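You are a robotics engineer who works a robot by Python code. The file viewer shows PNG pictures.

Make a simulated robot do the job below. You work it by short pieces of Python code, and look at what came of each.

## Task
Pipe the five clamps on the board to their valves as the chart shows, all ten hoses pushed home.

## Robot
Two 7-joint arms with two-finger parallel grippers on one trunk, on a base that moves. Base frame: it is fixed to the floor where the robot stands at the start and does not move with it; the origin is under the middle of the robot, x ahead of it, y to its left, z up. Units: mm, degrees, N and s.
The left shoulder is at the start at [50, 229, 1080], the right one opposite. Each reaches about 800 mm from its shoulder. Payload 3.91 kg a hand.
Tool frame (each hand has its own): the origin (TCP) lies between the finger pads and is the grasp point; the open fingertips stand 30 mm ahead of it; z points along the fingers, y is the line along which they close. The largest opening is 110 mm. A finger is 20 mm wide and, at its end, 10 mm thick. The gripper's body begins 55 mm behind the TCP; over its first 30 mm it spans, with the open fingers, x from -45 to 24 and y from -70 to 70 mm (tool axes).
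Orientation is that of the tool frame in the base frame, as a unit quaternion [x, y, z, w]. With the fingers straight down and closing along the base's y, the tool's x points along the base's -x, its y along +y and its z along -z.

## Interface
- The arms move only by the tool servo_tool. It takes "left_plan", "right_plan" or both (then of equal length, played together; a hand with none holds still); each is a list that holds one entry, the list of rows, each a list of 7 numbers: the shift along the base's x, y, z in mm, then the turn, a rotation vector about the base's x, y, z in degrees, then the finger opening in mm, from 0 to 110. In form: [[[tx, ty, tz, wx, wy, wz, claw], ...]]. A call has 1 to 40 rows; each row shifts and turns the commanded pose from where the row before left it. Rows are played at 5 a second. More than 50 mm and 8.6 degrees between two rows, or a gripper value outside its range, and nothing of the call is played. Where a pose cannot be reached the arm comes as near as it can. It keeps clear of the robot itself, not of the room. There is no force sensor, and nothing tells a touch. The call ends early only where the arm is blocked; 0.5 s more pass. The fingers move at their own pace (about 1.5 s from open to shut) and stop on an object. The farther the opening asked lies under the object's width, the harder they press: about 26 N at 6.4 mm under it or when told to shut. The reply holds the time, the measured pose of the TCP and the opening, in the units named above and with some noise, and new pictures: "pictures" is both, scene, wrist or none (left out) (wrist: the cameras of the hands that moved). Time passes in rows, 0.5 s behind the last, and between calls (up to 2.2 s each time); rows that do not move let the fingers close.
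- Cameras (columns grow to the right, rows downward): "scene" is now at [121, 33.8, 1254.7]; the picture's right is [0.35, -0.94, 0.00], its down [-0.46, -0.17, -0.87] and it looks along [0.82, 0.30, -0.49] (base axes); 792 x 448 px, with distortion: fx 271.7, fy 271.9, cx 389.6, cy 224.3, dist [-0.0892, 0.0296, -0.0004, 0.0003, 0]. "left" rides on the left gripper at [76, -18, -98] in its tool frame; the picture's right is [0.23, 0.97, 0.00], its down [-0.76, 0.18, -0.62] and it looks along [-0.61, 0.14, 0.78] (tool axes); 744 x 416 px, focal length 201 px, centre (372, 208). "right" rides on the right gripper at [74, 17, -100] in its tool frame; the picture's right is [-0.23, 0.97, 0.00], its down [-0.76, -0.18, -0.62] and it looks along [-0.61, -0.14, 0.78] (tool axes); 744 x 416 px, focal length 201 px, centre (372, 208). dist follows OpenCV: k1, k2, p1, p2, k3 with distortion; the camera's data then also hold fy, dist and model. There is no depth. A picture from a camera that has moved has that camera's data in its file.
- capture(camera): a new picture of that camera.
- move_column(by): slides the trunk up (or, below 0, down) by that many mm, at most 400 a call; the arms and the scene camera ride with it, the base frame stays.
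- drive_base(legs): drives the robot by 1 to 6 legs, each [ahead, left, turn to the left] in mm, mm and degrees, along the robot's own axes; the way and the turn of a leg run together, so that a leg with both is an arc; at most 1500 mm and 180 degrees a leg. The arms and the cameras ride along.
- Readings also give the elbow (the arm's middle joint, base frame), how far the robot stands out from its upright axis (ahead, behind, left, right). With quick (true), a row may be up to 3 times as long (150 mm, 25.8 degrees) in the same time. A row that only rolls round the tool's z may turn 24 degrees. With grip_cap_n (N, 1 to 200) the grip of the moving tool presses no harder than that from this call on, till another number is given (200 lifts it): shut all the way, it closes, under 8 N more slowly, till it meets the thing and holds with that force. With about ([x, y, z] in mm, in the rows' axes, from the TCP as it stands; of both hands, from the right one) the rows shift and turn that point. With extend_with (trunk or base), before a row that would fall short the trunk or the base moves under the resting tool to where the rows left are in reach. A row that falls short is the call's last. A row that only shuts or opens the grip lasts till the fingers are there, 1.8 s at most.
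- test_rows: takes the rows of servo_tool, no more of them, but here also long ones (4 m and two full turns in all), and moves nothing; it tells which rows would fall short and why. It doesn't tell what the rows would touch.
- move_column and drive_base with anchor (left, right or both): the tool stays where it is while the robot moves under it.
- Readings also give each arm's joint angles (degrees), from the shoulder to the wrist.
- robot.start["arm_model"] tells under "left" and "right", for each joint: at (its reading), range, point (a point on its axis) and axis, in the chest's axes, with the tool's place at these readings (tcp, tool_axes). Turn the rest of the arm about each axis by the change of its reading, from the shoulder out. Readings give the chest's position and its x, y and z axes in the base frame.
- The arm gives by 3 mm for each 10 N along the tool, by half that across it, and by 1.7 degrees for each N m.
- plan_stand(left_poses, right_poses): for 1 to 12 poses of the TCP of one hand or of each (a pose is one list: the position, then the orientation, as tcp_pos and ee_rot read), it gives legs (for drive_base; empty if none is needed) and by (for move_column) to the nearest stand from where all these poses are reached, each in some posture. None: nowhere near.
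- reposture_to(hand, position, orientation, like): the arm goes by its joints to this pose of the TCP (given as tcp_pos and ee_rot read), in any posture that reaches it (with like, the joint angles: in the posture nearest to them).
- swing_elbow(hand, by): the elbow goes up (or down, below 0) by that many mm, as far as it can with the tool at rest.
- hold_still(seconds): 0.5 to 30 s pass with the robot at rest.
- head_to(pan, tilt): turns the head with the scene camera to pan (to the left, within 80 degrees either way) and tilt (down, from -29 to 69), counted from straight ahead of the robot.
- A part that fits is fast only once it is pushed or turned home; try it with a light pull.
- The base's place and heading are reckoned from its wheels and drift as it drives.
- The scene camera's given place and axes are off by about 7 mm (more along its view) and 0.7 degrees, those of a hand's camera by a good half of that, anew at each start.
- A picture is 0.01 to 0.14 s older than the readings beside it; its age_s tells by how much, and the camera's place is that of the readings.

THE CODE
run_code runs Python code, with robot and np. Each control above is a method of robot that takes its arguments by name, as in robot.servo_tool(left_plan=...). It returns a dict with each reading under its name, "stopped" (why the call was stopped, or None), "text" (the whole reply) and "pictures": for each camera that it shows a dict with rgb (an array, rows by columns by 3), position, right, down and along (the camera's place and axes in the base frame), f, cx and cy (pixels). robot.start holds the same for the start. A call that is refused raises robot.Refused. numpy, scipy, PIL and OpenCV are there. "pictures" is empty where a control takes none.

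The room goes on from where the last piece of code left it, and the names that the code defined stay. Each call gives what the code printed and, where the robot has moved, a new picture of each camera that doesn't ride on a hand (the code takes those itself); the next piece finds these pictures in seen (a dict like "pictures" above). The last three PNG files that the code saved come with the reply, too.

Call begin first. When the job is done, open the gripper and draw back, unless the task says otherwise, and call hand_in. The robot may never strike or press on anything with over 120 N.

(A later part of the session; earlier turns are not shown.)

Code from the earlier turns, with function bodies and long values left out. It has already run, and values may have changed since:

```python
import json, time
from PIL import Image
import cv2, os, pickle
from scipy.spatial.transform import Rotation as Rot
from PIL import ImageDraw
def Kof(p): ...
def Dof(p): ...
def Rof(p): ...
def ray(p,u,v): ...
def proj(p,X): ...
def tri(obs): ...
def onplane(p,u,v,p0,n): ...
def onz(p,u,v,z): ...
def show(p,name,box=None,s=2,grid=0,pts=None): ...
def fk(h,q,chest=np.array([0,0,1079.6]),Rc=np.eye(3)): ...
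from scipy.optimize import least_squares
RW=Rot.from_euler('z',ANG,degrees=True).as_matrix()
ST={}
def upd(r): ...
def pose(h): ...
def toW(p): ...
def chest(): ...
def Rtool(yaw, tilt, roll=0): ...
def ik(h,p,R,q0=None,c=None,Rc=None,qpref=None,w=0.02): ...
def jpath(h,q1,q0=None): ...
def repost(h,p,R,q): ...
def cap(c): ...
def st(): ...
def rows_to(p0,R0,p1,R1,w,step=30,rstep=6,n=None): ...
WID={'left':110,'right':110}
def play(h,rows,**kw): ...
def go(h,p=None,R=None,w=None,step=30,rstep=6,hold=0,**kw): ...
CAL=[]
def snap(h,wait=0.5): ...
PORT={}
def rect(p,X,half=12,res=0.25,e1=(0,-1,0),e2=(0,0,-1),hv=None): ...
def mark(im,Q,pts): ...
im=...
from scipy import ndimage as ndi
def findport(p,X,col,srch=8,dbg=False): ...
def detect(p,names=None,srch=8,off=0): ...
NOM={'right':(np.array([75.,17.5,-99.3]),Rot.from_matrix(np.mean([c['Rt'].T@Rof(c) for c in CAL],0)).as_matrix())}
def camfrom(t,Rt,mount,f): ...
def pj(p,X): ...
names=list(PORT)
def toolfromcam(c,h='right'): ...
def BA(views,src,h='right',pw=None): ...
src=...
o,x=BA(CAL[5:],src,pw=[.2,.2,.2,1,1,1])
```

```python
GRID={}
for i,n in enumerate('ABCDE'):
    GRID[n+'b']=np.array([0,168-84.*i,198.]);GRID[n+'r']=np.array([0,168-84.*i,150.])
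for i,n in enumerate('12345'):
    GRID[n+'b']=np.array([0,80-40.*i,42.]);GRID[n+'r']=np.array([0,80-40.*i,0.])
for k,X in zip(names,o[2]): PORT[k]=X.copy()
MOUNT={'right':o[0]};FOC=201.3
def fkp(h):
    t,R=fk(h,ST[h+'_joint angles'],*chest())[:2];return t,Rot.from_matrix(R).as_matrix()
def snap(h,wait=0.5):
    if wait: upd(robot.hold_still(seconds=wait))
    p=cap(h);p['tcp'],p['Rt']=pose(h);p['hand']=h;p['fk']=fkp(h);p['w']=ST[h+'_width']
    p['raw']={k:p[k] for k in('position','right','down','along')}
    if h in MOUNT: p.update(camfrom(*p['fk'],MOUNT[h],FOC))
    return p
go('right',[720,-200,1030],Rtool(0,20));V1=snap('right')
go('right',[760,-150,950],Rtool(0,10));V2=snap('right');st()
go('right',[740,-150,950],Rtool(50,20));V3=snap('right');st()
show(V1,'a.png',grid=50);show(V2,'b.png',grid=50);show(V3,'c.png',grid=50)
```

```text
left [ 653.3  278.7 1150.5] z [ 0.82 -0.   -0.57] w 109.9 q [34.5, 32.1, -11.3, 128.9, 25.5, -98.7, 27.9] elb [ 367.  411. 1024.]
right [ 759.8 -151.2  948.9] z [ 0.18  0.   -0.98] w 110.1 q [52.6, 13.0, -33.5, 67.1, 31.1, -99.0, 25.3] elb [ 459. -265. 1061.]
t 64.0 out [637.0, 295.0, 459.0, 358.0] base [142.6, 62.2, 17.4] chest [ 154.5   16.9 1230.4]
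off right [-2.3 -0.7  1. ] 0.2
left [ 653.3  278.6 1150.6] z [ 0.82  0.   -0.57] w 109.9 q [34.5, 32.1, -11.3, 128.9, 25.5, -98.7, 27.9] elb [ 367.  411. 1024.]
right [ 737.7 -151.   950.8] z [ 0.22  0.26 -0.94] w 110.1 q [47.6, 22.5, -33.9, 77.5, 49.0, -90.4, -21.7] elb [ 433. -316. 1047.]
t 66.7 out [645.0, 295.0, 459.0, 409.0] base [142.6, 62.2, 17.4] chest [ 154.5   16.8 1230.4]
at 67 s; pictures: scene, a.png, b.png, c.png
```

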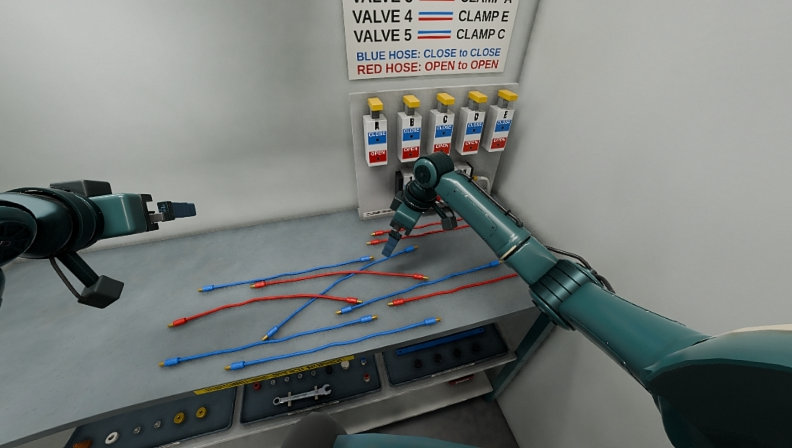

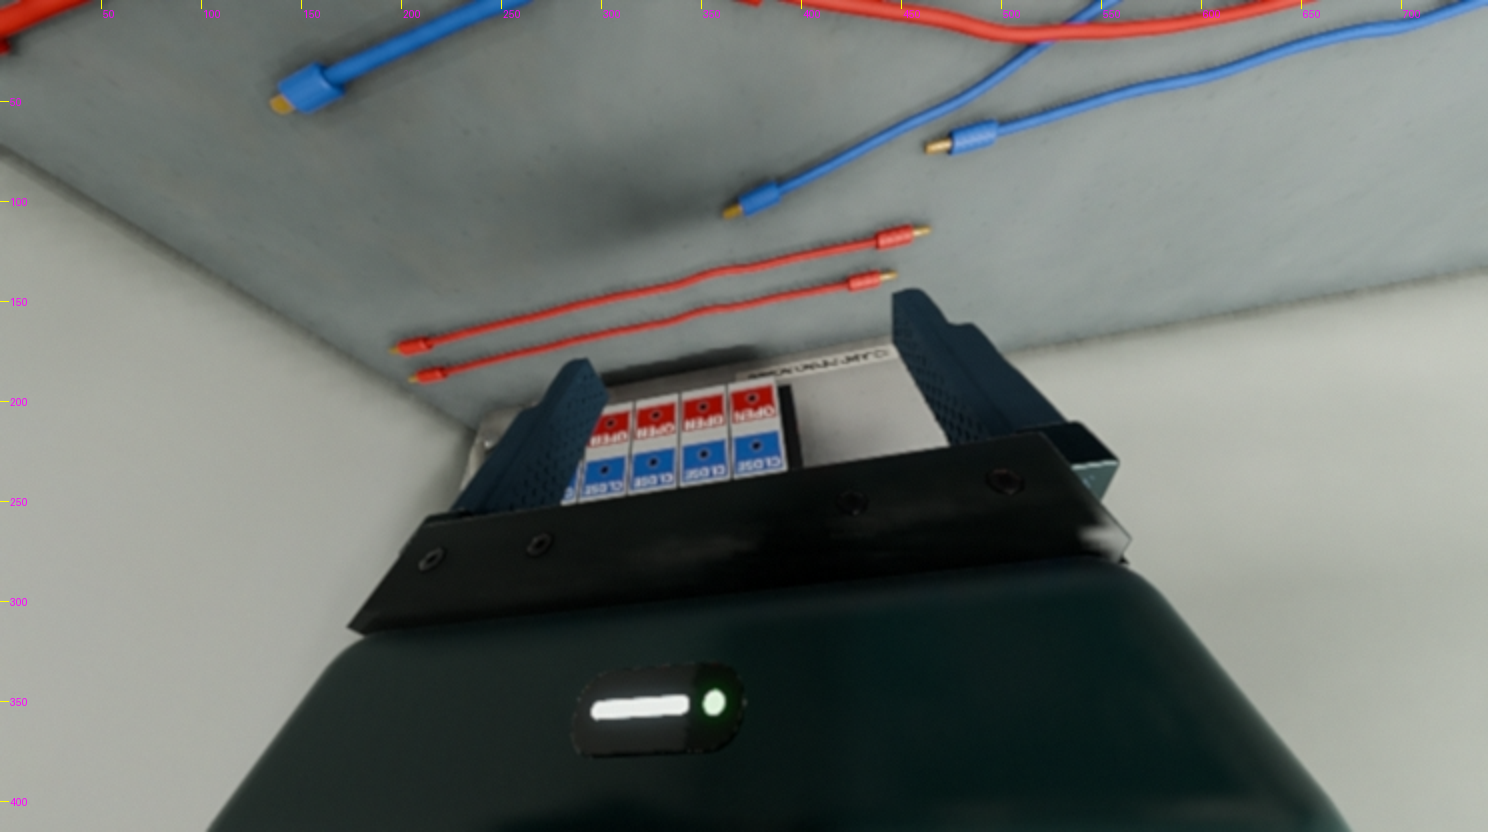

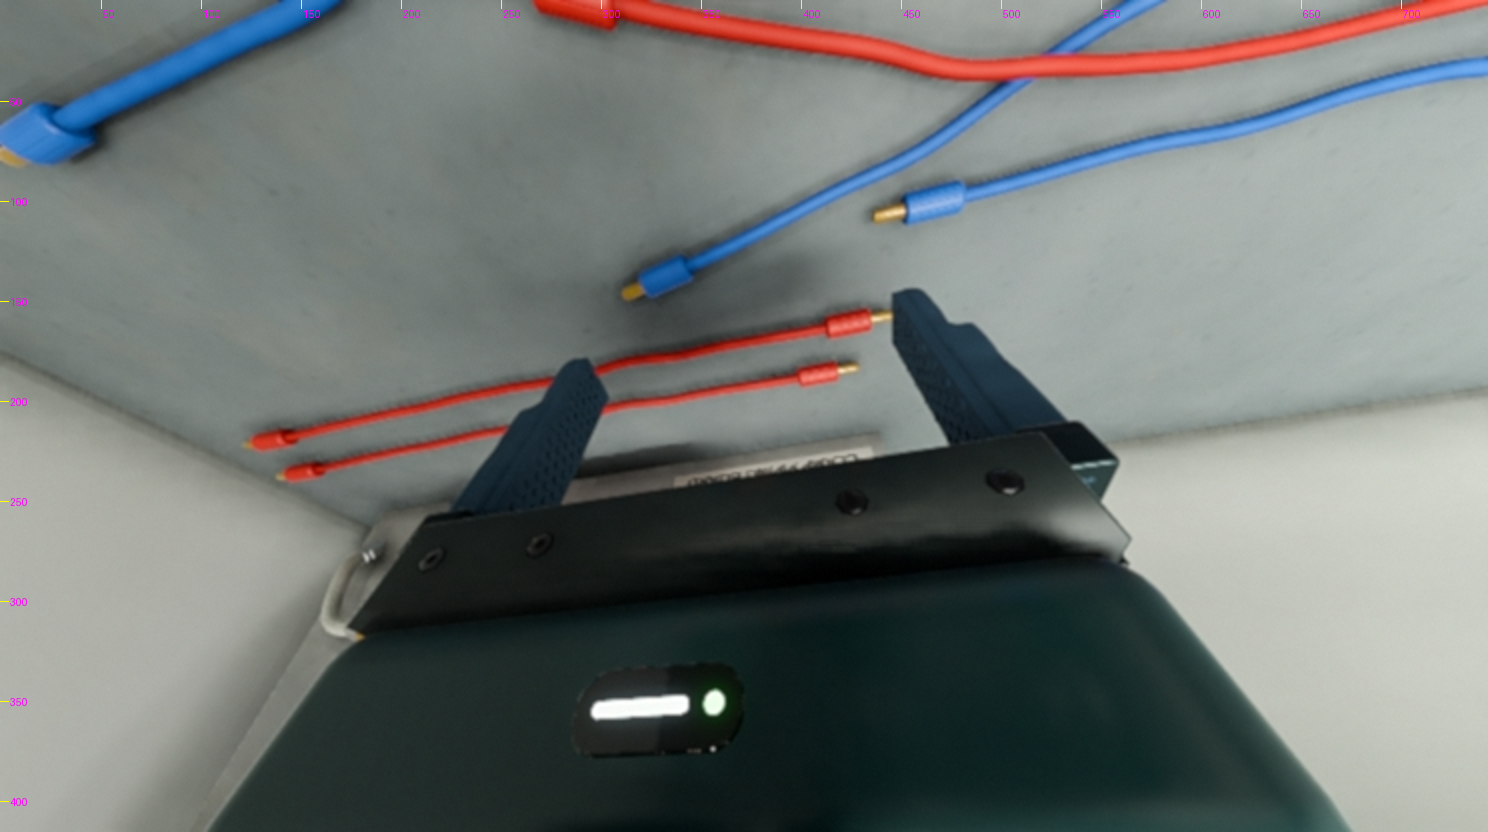

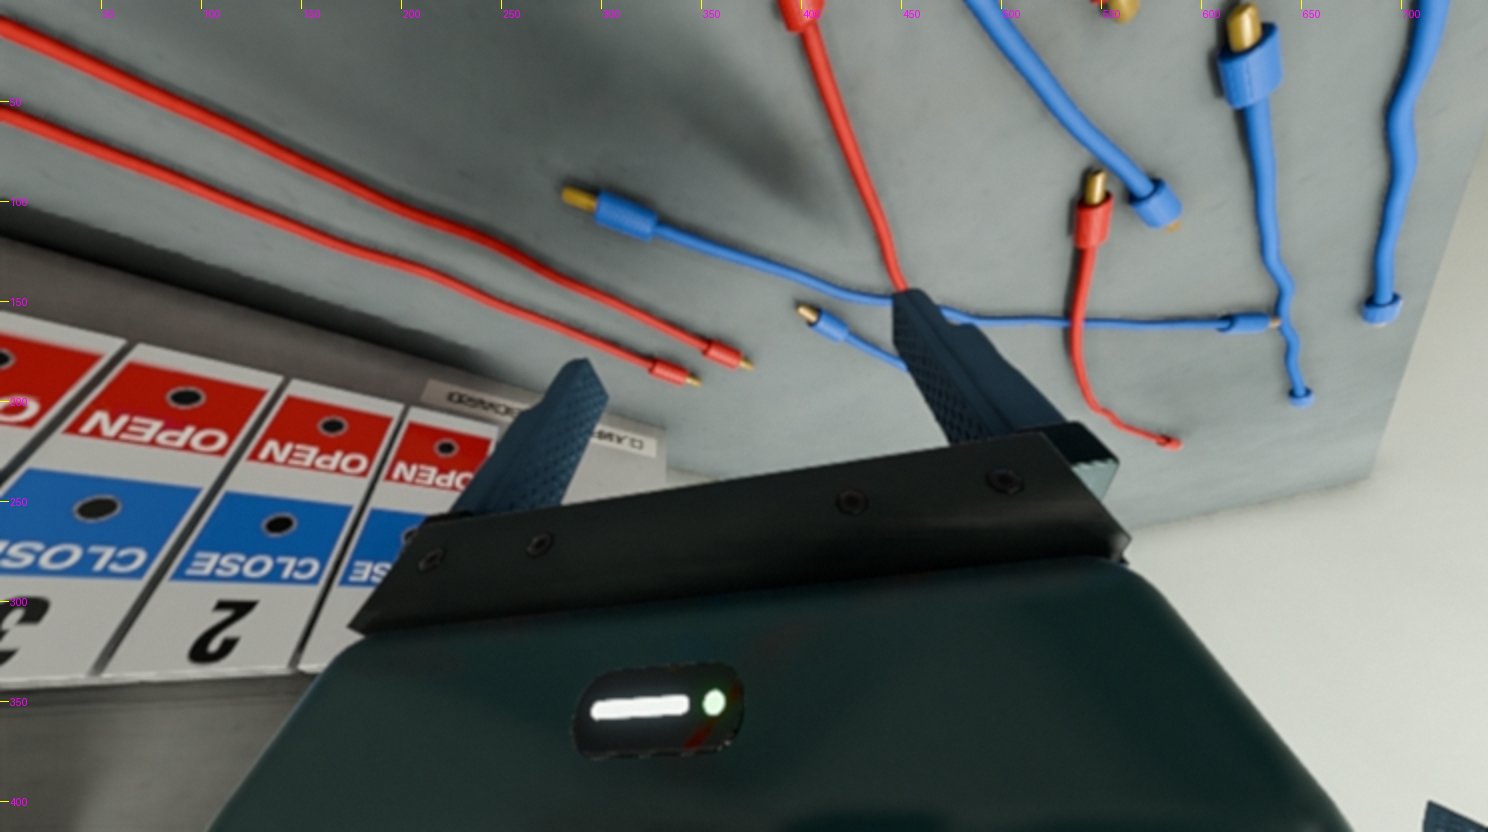

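```python
for v in(V1,V3): v['det']=detect(v);print(list(v['det']))
def BA2(views,h,m0,pw=(.2,.2,.2,1.5,1.5,1.5),B0=None,fixB=False):
    G=GRID
    def un(x):
        return (m0[0]+x[:3],Rot.from_rotvec(x[3:6]/100).as_matrix()@m0[1]),(np.array([874.2,-299.3,926.6])+x[6:9],Rot.from_rotvec(x[9:12]/100).as_matrix())
    def f(x):
        m,B=un(x);e=[]
        for n,c in enumerate(views):
            t,Rt=c['fk'];d=x[12+6*n:18+6*n];t=t+d[:3];Rt=Rot.from_rotvec(np.radians(d[3:])).as_matrix()@Rot.from_matrix(Rt).as_matrix()
            cam=camfrom(t,Rt,m,FOC)
            for k,uv in c['det'].items(): e.append(pj(cam,B[0]+B[1]@G[k])-uv)
        return np.r_[np.ravel(e),(x[12:].reshape(-1,6)*np.array(pw)).ravel()]
    s=least_squares(f,np.zeros(12+6*len(views)),loss='soft_l1',f_scale=.3)
    ne=2*sum(len(c['det']) for c in views)
    print('rms',np.sqrt(np.mean(s.fun[:ne]**2)),s.x[:12]);print(s.x[12:].reshape(-1,6));return un(s.x)
m,BOARD=BA2(CAL[5:]+[V1,V3],'right',NOM['right']);print(m[0])
MOUNT['right']=m
for k in PORT: PORT[k]=BOARD[0]+BOARD[1]@GRID[k]
for v in(V1,V2,V3): v.update(camfrom(*v['fk'],m,FOC))
print(tri([(V1,362,106),(V2,311.5,147),(V3,281.5,96.5)]))
print(tri([(V1,461.5,74.5),(V2,436.5,108),(V3,399,153.5)]))
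print(tri([(V1,447.5,137),(V2,428.5,182.5),(V3,349.5,191)]))
# fingertip corners at opening 110
cam0=camfrom(np.zeros(3),np.eye(3),m,FOC)
pts=pj(cam0,[[x,y,30] for x in(-10,10) for y in(-55,55,-65,65)])
show(V2,'a.png',box=(260,120,500,240),s=6,pts=pts,grid=10)
top=np.hstack([rect(v,[770,-130,862],110,.33,e1=(0,-1,0),e2=(-1,0,0),hv=90)[0] for v in(V2,V3)]);show(top,'b.png',s=1)
```

```text
['1b', '1r', '2b', '2r', '3b', '3r', '4b', '4r']
['1r', '2b', '2r', '3b', '3r']
rms 0.02259955192888731 [-3.27  3.68 -3.64  1.09 -0.53  0.21  0.08  0.24 -0.63  0.04 -0.06 -0.97]
[[ 0.21 -0.17  0.48 -0.03 -0.03 -0.06]
 [ 0.22  0.57  0.22  0.07 -0.03  0.03]
 [ 0.04 -0.1   0.62  0.02 -0.08 -0.02]
 [-0.19 -0.27 -0.51  0.01  0.03 -0.01]
 [ 0.02  0.61 -0.11 -0.02 -0.01  0.1 ]
 [-0.02 -0.07  0.08 -0.01 -0.01  0.01]
 [ 0.   -0.1   0.02  0.08  0.02 -0.01]
 [-0.1  -0.1   0.05 -0.01  0.   -0.01]
 [ 0.13 -0.17 -0.49 -0.05  0.09 -0.02]
 [-0.43  0.15 -0.25 -0.02  0.03  0.01]
 [ 0.1  -0.29 -0.1  -0.01  0.   -0.01]]
[  71.73   21.18 -102.94]
(array([ 764.48, -208.05,  859.42]), [array([-0.08,  0.6 ]), array([ 0.  , -0.37]), array([ 0.34, -0.26])])
(array([756.21, -87.69, 860.66]), [array([ 0.74, -0.56]), array([-0.65, -0.06]), array([-0.47,  0.32])])
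(array([844.79, -95.57, 858.97]), [array([-0.06, -0.72]), array([0.21, 0.33]), array([-0.3 ,  0.36])])
at 67 s; pictures: a.png, b.png
```

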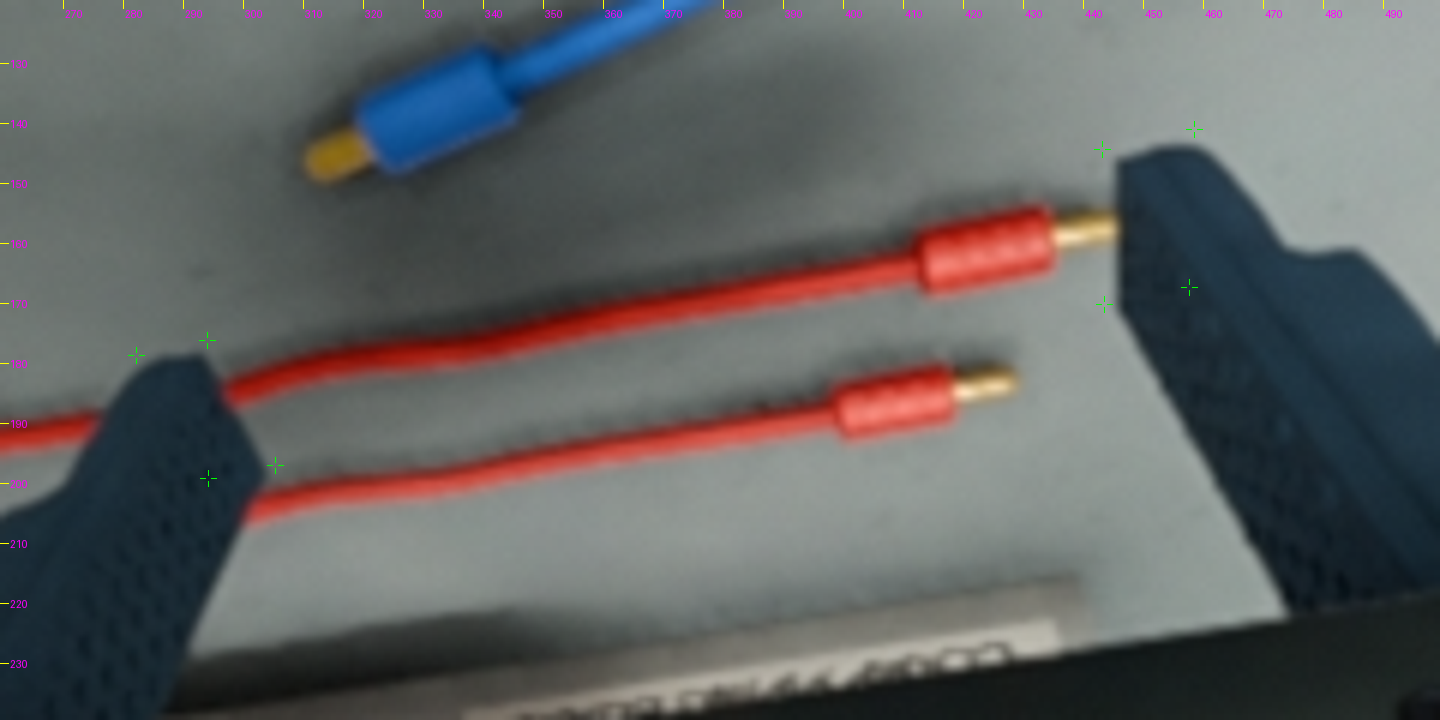

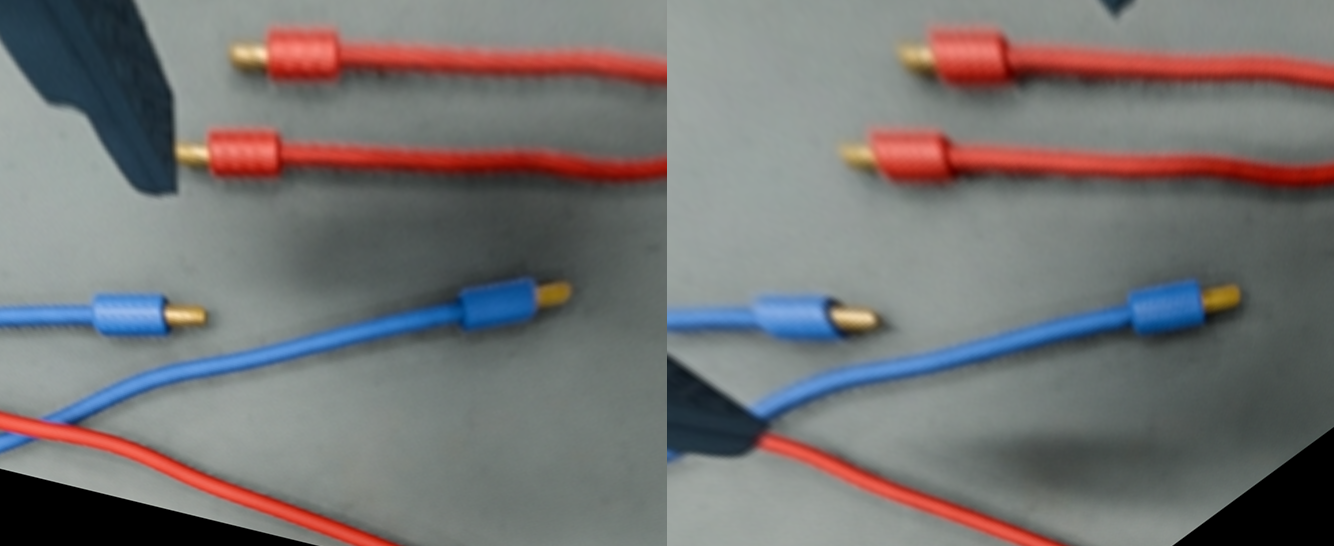

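```python
go('right',[700,-60,1050],Rtool(0,50))
FW={}
for w in(110,60,24,12,0):
    go('right',w=w,hold=8);FW[w]=snap('right');print(FW[w]['w'])
def fpts(w,m=None):
    return pj(camfrom(np.zeros(3),np.eye(3),m or MOUNT['right'],FOC),[[x,y,30] for x in(-10,10) for y in(-w/2,w/2)])
ims=[np.array(show(FW[w],None,box=(280,130,470,220),s=6,pts=fpts(FW[w]['w']),grid=10)) for w in FW]
Image.fromarray(np.vstack(ims[:2])).save('a.png');Image.fromarray(np.vstack(ims[2:4])).save('b.png');Image.fromarray(np.vstack(ims[4:])).save('c.png')
go('right',w=30)
```

```text
off right [ 1.6  3.5 -0.4] 0.3
110.1
59.7
23.9
11.9
0.0
at 84 s; pictures: scene, a.png, b.png, c.png
```

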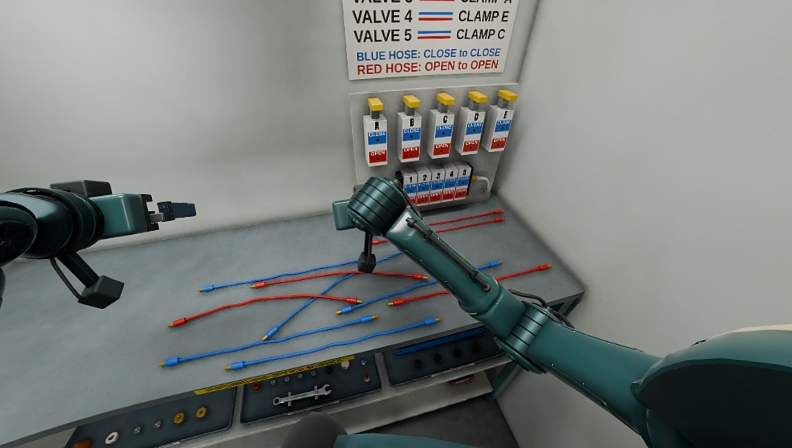

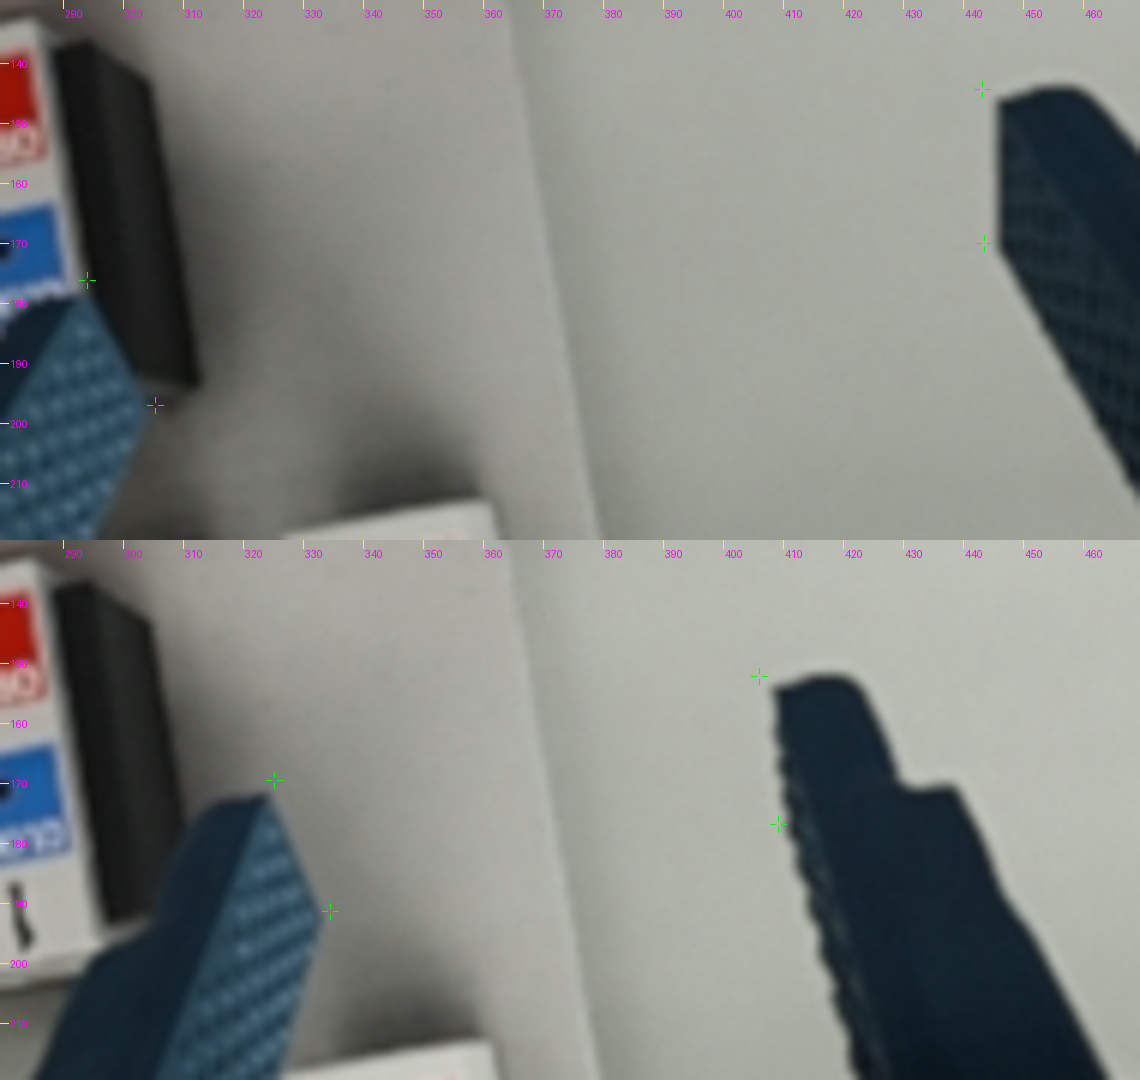

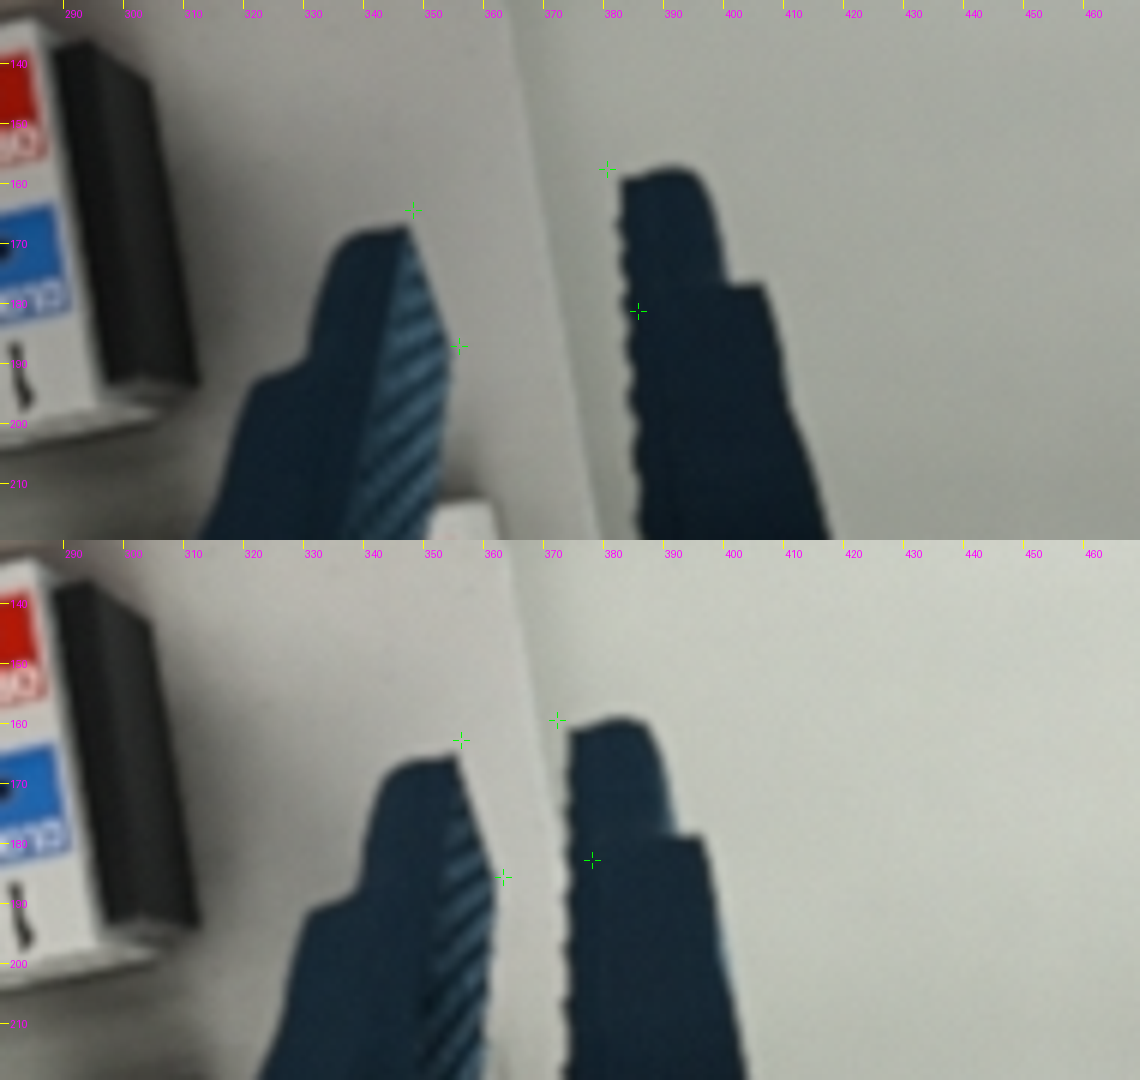

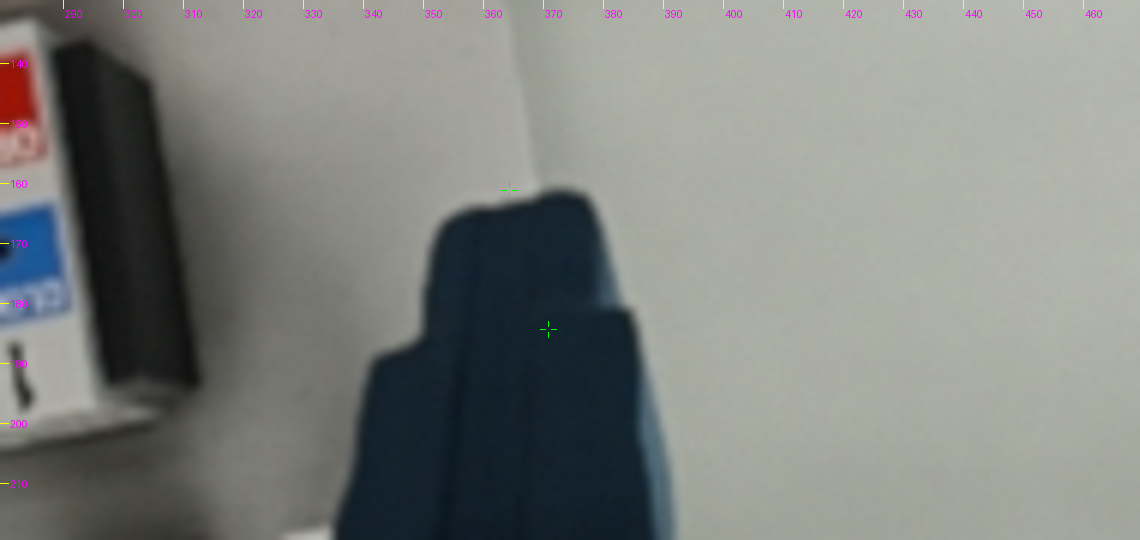

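```python
go('right',[620,-330,1200],Rtool(0,55));st()
def pnp(p,det,prior=0.02):
    def mk(x):
        q=dict(p);R=Rot.from_rotvec(x[3:]/200).as_matrix()@Rot.from_matrix(Rof(p)).as_matrix()
        q.update(position=p['position']+x[:3],right=R[:,0],down=R[:,1],along=R[:,2]);return q
    X=np.array([PORT[k] for k in det]);U=np.array(list(det.values()))
    s=least_squares(lambda x:np.r_[(proj(mk(x),X)-U).ravel(),x*prior],np.zeros(6),loss='soft_l1',f_scale=.2)
    return mk(s.x),s.x,np.sqrt(np.mean(s.fun[:-6]**2))
upd(robot.head_to(pan=-5,tilt=42))
S=cap('scene');d=detect(S,srch=13);print(list(d))
S2,x,e=pnp(S,d,.03);print(x,e)
def topview(p,name=None,c=(740,-50),half=520,hv=240,res=.7,z=859.5):
    im,Q=rect(p,[c[0],c[1],z],half,res,e1=(0,-1,0),e2=(-1,0,0),hv=hv);im=Image.fromarray(im);dr=ImageDraw.Draw(im)
    stp=50 if res>.4 else 20
    for v in range(-600,900,stp):
        x=(c[1]+half-v)/res;dr.line([x,0,x,8],fill='yellow');dr.text((x+2,8),str(v),fill='magenta')
    for u in range(400,1000,stp):
        y=(c[0]+hv-u)/res;dr.line([0,y,8,y],fill='yellow');dr.text((10,y-5),str(u),fill='magenta')
    if name: im.save(name)
    return im
topview(S2,'a.png')
for h,vs in(('right',(-400,-200,0,150)),('left',(-150,50,300))):
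  for u in(580,780):
    for v in vs:
        s=''
        for hd in range(-180,181,30):
            best=None
            for q0 in([40,25,-20,80,30,-80,np.clip(-hd if h=='right' else hd,-160,160)],[70,40,-60,80,60,-80,np.clip(-hd if h=='right' else hd,-160,160)]):
                q,e,el=ik(h,np.array([u,v,885.]),Rtool(hd,35),q0=np.array(q0,float),qpref=np.array([40,25,-20,80,20,-60,q0[6]]))
                if e<1 and el[1]>-440: best=q;break
            s+=' %4d'%hd if best is not None else '    .'
        print(h,u,v,s)
```

```text
WALL? out [533.0, 295.0, 459.0, 522.0]
left [ 653.4  278.8 1150.5] z [ 0.82 -0.   -0.57] w 109.9 q [34.4, 32.1, -11.3, 128.9, 25.5, -98.6, 27.9] elb [ 367.  411. 1024.]
right [ 621.3 -330.9 1200.6] z [ 0.81 -0.01 -0.58] w 29.8 q [32.1, 44.9, 8.0, 129.5, 44.7, -101.3, 22.4] elb [ 341. -430. 1054.]
t 86.4 out [533.0, 295.0, 459.0, 522.0] base [142.6, 62.2, 17.5] chest [ 154.6   16.9 1231. ]
['Ab', 'Ar', 'Bb', 'Br', 'Cb', 'Cr', 'Db', 'Dr', 'Eb', 'Er', '1b', '2b', '2r', '3b', '3r', '4b', '5b', '5r']
[ 4.81  3.43 -3.44  0.94  1.47 -1.63] 0.055903533725380684
right 580 -400     .    . -120  -90  -60  -30    0   30   60   90  120  150    .
right 580 -200     .    .    .  -90  -60  -30    0   30   60   90  120  150  180
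right 580 0     .    .    .  -90  -60  -30    0   30   60   90  120  150  180
right 580 150     .    .    .    .    .  -30    0   30   60   90  120  150    .
right 780 -400     .    .    .  -90  -60  -30    0   30    .    .    .    .    .
right 780 -200     .    .    .    .  -60  -30    0   30   60   90    .    .    .
right 780 0     .    .    .    .    .  -30    0   30   60    .    .    .    .
right 780 150     .    .    .    .    .    .    .   30    .    .    .    .    .
left 580 -150     .    . -120  -90  -60  -30    0    .    .    .    .    .    .
left 580 50  -180 -150 -120  -90  -60  -30    0   30   60   90    .    .    .
left 580 300  -180 -150 -120  -90  -60  -30    0   30   60   90    .    .    .
left 780 -150     .    .    .    .    .    .    .    .    .    .    .    .    .
left 780 50     .    .    .    .  -60  -30    0   30    .    .    .    .    .
left 780 300     .    .    .    .  -60  -30    0   30   60   90    .    .    .
at 87 s; pictures: scene, a.png
```

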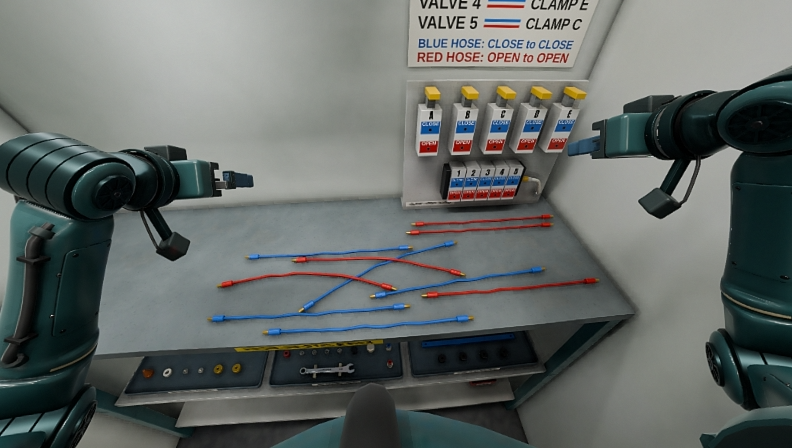

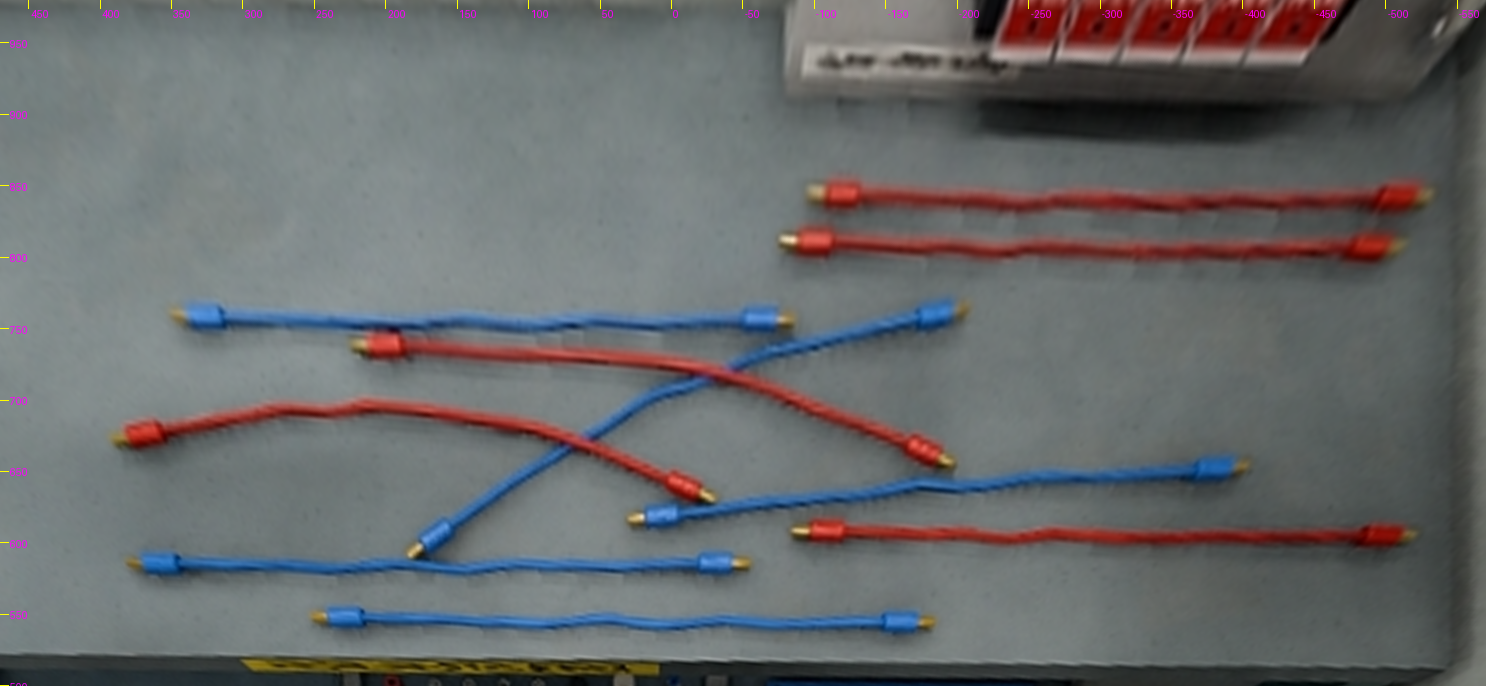

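```python
ZP=859.5
def feats(rgb,col):
    f=rgb.astype(float);R,G,B=f[...,0],f[...,1],f[...,2]
    if col=='r': a=np.clip(((R-G)/(R+25)-.08)/.42,0,1)*np.clip(1.6-(G-B)/(R+25)*7,0,1)
    else: a=np.clip(((B-R)/(B+25)-.06)/.36,0,1)*np.clip((B-G-12)/25,0,1)*np.clip((B-70)/45,0,1)
    b=np.clip(((G-B)/(R+25)-.05)/.17,0,1)
    return np.stack([a,b],-1)
def hitcyl(o,D,c,a,s0,s1,r):
    oc=o-c;da=D@a;oa=oc@a;dp=D-da[:,None]*a;op=oc-oa*a
    A=(dp*dp).sum(1)+1e-12;B=dp@op;C=op@op-r*r;ds=B*B-A*C;sq=np.sqrt(np.maximum(ds,0))
    t0=(-B-sq)/A;t1=(-B+sq)/A;da=np.where(abs(da)<1e-9,1e-9,da);u0=(s0-oa)/da;u1=(s1-oa)/da
    tn=np.maximum(t0,np.minimum(u0,u1));tf=np.minimum(t1,np.maximum(u0,u1))
    return np.where((ds>0)&(tn<tf)&(tn>0),tn,1e9)
def hitbox(o,D,t,R,lo,hi):
    o2=(o-t)@R;D2=D@R;D2=np.where(abs(D2)<1e-9,1e-9,D2);a=(np.array(lo)-o2)/D2;b=(np.array(hi)-o2)/D2
    tn=np.minimum(a,b).max(1);tf=np.maximum(a,b).min(1);return np.where((tn<tf)&(tn>0),tn,1e9)
def fboxes(t,R,w):
    o=[]
    for s in(-1,1):
        for y0,y1,z0,z1 in((w/2+.5,w/2+10.5,-55,29.5),(w/2+.5,w/2+15,-55,8)):
            o.append((t,R,[-9.5,min(s*y0,s*y1),z0],[9.5,max(s*y0,s*y1),z1]))
    o.append((t,R,[-45,-70,-85],[24,70,-55]));return o
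SL,SR,TL,TR=22.,6.,13.,3.
class View:
    def __init__(s,p,c,a,col,boxes=(),mar=9,ss=3):
        s.p=p;uv=proj(p,[c+a*TL,c-a*(SL+6)]);d=np.linalg.norm(c-p['position']);m=(SR+mar)*p['f']/((c-p['position'])@p['along'])*1.15
        H,W=p['rgb'].shape[:2]
        s.box=b=[int(max(0,uv[:,0].min()-m)),int(max(0,uv[:,1].min()-m)),int(min(W,uv[:,0].max()+m)),int(min(H,uv[:,1].max()+m))]
        s.F=feats(p['rgb'][b[1]:b[3],b[0]:b[2]],col);s.ss=ss
        uu,vv=np.meshgrid(b[0]+(np.arange((b[2]-b[0])*ss)+.5)/ss-.5,b[1]+(np.arange((b[3]-b[1])*ss)+.5)/ss-.5);s.sh=uu.shape
        n=cv2.undistortPoints(np.stack([uu,vv],-1).reshape(-1,1,2),Kof(p),Dof(p))[:,0]
        s.D=np.c_[n,np.ones(len(n))]@Rof(p).T;s.o=np.array(p['position']);s.tb=np.full(len(n),9e8)
        for bx in boxes: s.tb=np.minimum(s.tb,hitbox(s.o,s.D,*bx))
    def lab(s,c,a):
        T=np.stack([s.tb,np.minimum(hitcyl(s.o,s.D,c,a,-SL,0,SR),hitcyl(s.o,s.D,c,a,-SL-25,-SL,3)),np.minimum(hitcyl(s.o,s.D,c,a,0,TL-1.2,TR),hitcyl(s.o,s.D,c,a,0,TL,TR-.8))])
        return T.argmin(0).reshape(s.sh)
    def ren(s,c,a,sig):
        L=s.lab(c,a);M=np.stack([L==1,L==2],-1).astype(np.float32)
        M=cv2.resize(M,(s.sh[1]//s.ss,s.sh[0]//s.ss),interpolation=cv2.INTER_AREA)
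        return cv2.GaussianBlur(M,(0,0),sig)
    def res(s,c,a,sig):
        F=cv2.GaussianBlur(s.F,(0,0),np.sqrt(sig**2-.45)) if sig>.8 else s.F
        return (s.ren(c,a,sig)-F).ravel()
    def pic(s,c,a,size=330):
        b=s.box;im=s.p['rgb'][b[1]:b[3],b[0]:b[2]];k=size/max(im.shape[:2]);sz=(int(im.shape[1]*k),int(im.shape[0]*k))
        im=cv2.resize(im,sz,interpolation=cv2.INTER_CUBIC);L=cv2.resize(s.lab(c,a).astype(np.uint8),sz,interpolation=cv2.INTER_NEAREST)
        e=(L!=np.roll(L,1,0))|(L!=np.roll(L,1,1));im[e]=(0,255,0);o=np.zeros((size,size,3),np.uint8);o[:sz[1],:sz[0]]=im;return o
def gn(f,x0,steps,sigs=(3,3,1.6,1.6,.7,.7,.7),prior=None):
    x=np.array(x0,float);steps=np.array(steps,float);pw=np.zeros(len(x)) if prior is None else np.array(prior,float)
    for sg in sigs:
        for it in range(2):
            r0=f(x,sg);J=np.stack([(f(x+np.eye(len(x))[i]*steps[i],sg)-f(x-np.eye(len(x))[i]*steps[i],sg))/(2*steps[i]) for i in range(len(x))],1)
            dx=np.linalg.solve(J.T@J+np.diag(pw**2+1e-6/steps**2),-J.T@r0-pw**2*(x-x0));x=x+np.clip(dx,-steps*12,steps*12)
    return x,np.sum(f(x,sigs[-1])**2)
def axis(hd,pt=0): hd,pt=np.radians([hd,pt]);return np.array([np.cos(hd)*np.cos(pt),np.sin(hd)*np.cos(pt),np.sin(pt)])
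def vboxes(p): return fboxes(*p['fk'],p['w']) if 'fk' in p else []
def fittable(ps,u,v,hd,col,free=False,z=None,mar=9):
    z=ZP if z is None else z
    Vs=[View(p,np.array([u,v,z]),axis(hd),col,vboxes(p),mar) for p in ps]
    def ca(x):
        a=axis(x[2],x[4] if free else 0);return np.array([x[0],x[1],x[3] if free else z])+a*SL/2,a
    a=axis(hd);x0=[u-a[0]*SL/2,v-a[1]*SL/2,hd]+([z,0] if free else [])
    x,e=gn(lambda x,sg:np.concatenate([V.res(*ca(x),sg) for V in Vs]),x0,[.3,.3,1.2,.3,1.2][:len(x0)],prior=[.01,.01,.01,.1,.05][:len(x0)])
    c,a=ca(x);return c,a,x,e,np.hstack([V.pic(c,a) for V in Vs])
ims=[]
for u,v,hd,col in[(761,-195,-75,'b'),(756,-75,-90,'b'),(845,-108,90,'r'),(812,-88,90,'r')]:
    t0=time.time();c,a,x,e,im=fittable([V1,V2,V3],u,v,hd,col,free=True);print(c,x,e,time.time()-t0);ims.append(im)
show(np.vstack(ims),'a.png',s=.8)
```

```text
[ 762.68 -195.77  859.48] [ 760.57 -184.97  -78.97  859.63   -0.8 ] 101.12977220751084 5.65631365776062
[756.69 -74.03 860.19] [756.12 -63.11 -87.01 861.31  -5.88] 1026.6565886649114 4.660820245742798
[ 844.5  -108.17  858.71] [ 845.2  -119.11   93.68  857.87    4.4 ] 287.4825511261911 2.4656660556793213
[811.59 -89.23 858.68] [ 811.54 -100.22   89.73  858.5     0.93] 146.66912726163673 2.979151964187622
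at 87 s; pictures: a.png
```

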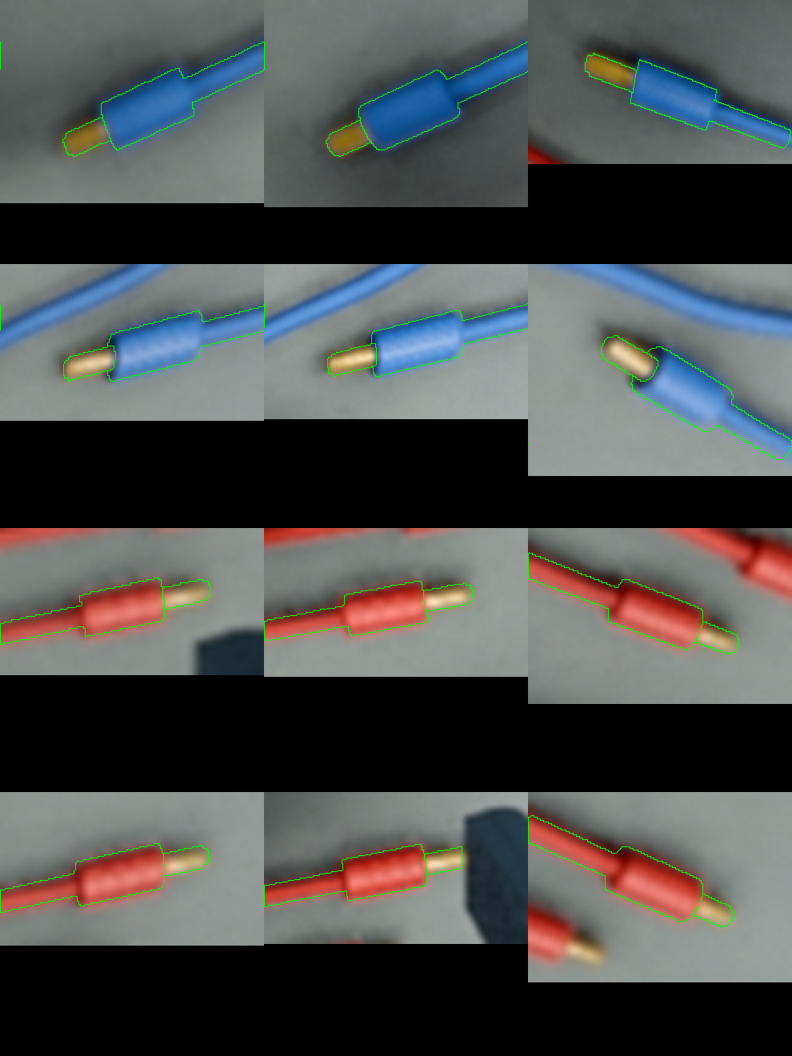

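```python
ZP=859.3
def elb(h): return RW.T@np.array(ST[h+'_elbow'])
def guard(h):
    e=elb(h)
    if h=='right' and e[1]<-415:
        upd(robot.swing_elbow(hand=h,by=-45));e2=elb(h);print('elbow in',e.round(),e2.round())
        if e2[1]<-445: raise Exception('elbow near wall')
    elif e[2]<965 and e[0]>420:
        upd(robot.swing_elbow(hand=h,by=35));print('elbow up',e.round(),elb(h).round())
def go(h,p=None,R=None,w=None,step=30,rstep=7,hold=0,fine=0,chunk=4,**kw):
    p0,R0=fkp(h)
    p=p0 if p is None else np.array(p,float);R=R0 if R is None else R
    if w is not None: WID[h]=w
    rows=rows_to(p0,R0,p,R,WID[h],step,rstep)+[[0,0,0,0,0,0,float(WID[h])]]*hold
    ch=chunk if step>=20 else 40
    if hold: ch=40
    for i in range(0,len(rows),ch):
        r=play(h,rows[i:i+ch],**kw)
        if r.get('stopped'): st();raise Exception('stopped')
        if step>=20 and not hold: guard(h)
    for i in range(fine):
        p1,R1=fkp(h)
        if np.linalg.norm(p1-p)<.35 and Rot.from_matrix(R1@R.T).magnitude()<.004: break
        if np.linalg.norm(p1-p)>6: break
        r=play(h,rows_to(p1,R1,p,R,WID[h])+[[0,0,0,0,0,0,float(WID[h])]])
    p1,R1=fkp(h);e=np.linalg.norm(p1-p);ea=Rot.from_matrix(R1@R.T).magnitude()*57.3
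    if e>2 or ea>1: print('off',h,(p1-p).round(1),round(ea,1))
    return r
def grip(h,w,n=3):
    WID[h]=w;r=play(h,[[0,0,0,0,0,0,float(w)]]*n);return ST[h+'_width']
def grasp_pose(c,hd,tilt=35,back=18.3,dz=4.8):
    # c: centre of the sleeve's front face; lowest finger corner goes 'back' behind it and dz under the axis
    R=Rtool(hd,tilt);low=np.array(c,float)-axis(hd)*back-[0,0,dz];return low-R@np.array([10,0,30.]),R
def reach(h,p,R):
    q,e,el=ik(h,np.array(p,float),R,q0=np.array(ST[h+'_joint angles']),qpref=np.array([40,25,-20,80,20,-60,ST[h+'_joint angles'][6]]));return q.round(),round(e,1),el.round()
for hd in(-45,-60,-75,-90):
    print(hd,reach('right',*grasp_pose(np.array([808,-487,ZP])+axis(hd)*11,hd)))
    print('   R5',reach('right',*grasp_pose(np.array([605,-498,ZP])+axis(hd)*11,hd)))
go('right',[700,-330,1050],Rtool(-20,40));st()
go('right',[760,-420,960],Rtool(-45,35));st()
V=snap('right');show(V,'a.png',grid=50,s=1.5)
```

```text
-45 (array([ 47.,  28., -18.,  45.,   9., -63.,  43.]), np.float64(0.0), array([ 423., -350., 1056.]))
   R5 (array([ -1.,  33.,  12., 102.,  11., -80.,  41.]), np.float64(0.0), array([ 225., -382.,  972.]))
-60 (array([ 55.,  24., -23.,  34.,   3., -66.,  60.]), np.float64(0.0), array([ 451., -329., 1080.]))
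   R5 (array([  5.,  32.,   7.,  99.,   3., -87.,  56.]), np.float64(0.0), array([ 250., -377.,  972.]))
-75 (array([ 68.,  17., -28.,   8.,  -1., -61.,  75.]), np.float64(7.2), array([ 492., -289., 1135.]))
   R5 (array([ 11.,  31.,   2.,  94.,  -3., -95.,  70.]), np.float64(0.0), array([ 279., -372.,  975.]))
-90 (array([ 68.,  15., -17.,   7., -14., -68.,  88.]), np.float64(32.1), array([ 494., -285., 1138.]))
   R5 (array([  18.,   31.,   -2.,   87.,   -5., -102.,   83.]), np.float64(0.0), array([ 310., -368.,  983.]))
left [ 653.2  278.6 1150.6] z [ 0.82 -0.   -0.57] w 109.9 q [34.4, 32.1, -11.3, 128.9, 25.5, -98.6, 27.9] elb [ 367.  411. 1024.]
right [ 700.1 -330.5 1050.9] z [ 0.61 -0.22 -0.76] w 29.8 q [31.1, 35.1, -11.9, 109.3, 19.8, -96.6, 35.2] elb [ 358. -384. 1023.]
t 89.8 out [575.0, 295.0, 459.0, 474.0] base [142.6, 62.2, 17.4] chest [ 154.4   16.8 1231. ]
off right [ 0.4 -1.5 -2.1] 0.2
left [ 653.2  278.5 1150.7] z [ 0.82  0.   -0.57] w 109.9 q [34.4, 32.1, -11.4, 128.9, 25.5, -98.6, 27.9] elb [ 367.  411. 1024.]
right [ 760.9 -422.   957.6] z [ 0.41 -0.4  -0.82] w 29.8 q [39.0, 29.0, -13.1, 74.7, 6.9, -85.4, 46.1] elb [ 394. -356. 1027.]
t 91.7 out [637.0, 295.0, 459.0, 479.0] base [142.6, 62.2, 17.4] chest [ 154.2   16.7 1231. ]
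at 92 s; pictures: scene, a.png
```

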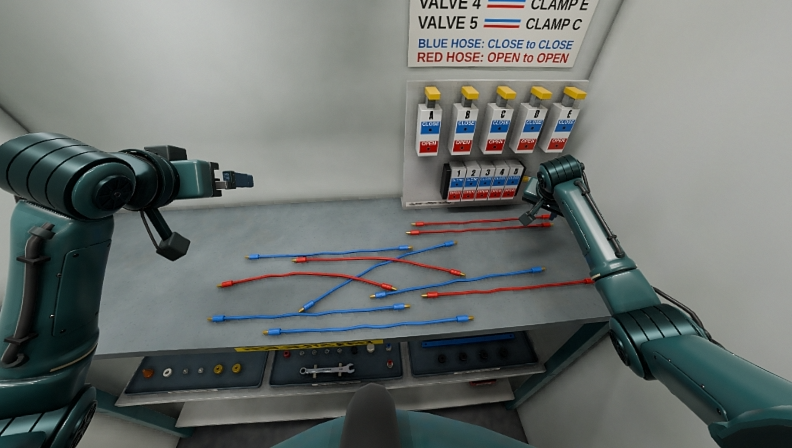

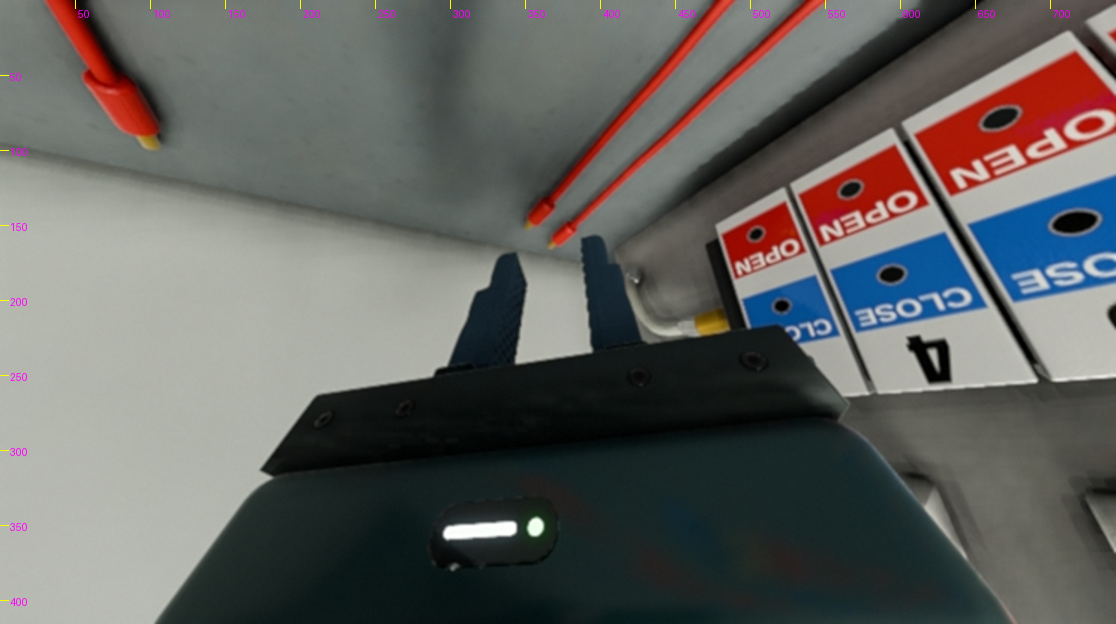

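```python
c,a,x,e,im=fittable([V],808,-498,-90,'r',mar=3);print(c,x,e)
mid=c-a*11
hd=-62
p,R=grasp_pose(mid+axis(hd)*13,hd)
go('right',p+[0,0,35],R,w=32,fine=1);st()
V4=snap('right');c,a,x,e,im2=fittable([V,V4],c[0],c[1],x[2],'r',mar=3);print(c,x,e)
show(im2,'a.png',s=1);show(V4,'b.png',box=(250,70,500,230),s=3)
```

```text
[ 805.95 -495.77  859.3 ] [ 806.   -484.77  -90.29] 99.33695509989222
left [ 653.3  278.6 1150.6] z [ 0.82 -0.   -0.57] w 109.9 q [34.4, 32.1, -11.3, 128.9, 25.5, -98.6, 27.9] elb [ 367.  411. 1024.]
right [ 799.7 -472.4  919.9] z [ 0.27 -0.5  -0.82] w 32.0 q [54.3, 23.0, -14.9, 39.8, -3.3, -72.9, 57.8] elb [ 455. -329. 1079.]
t 93.8 out [685.0, 295.0, 459.0, 529.0] base [142.6, 62.2, 17.4] chest [ 154.5   16.8 1231. ]
[ 807.69 -496.42  859.3 ] [ 807.85 -485.42  -90.87] 186.5473055012173
at 94 s; pictures: scene, a.png, b.png
```

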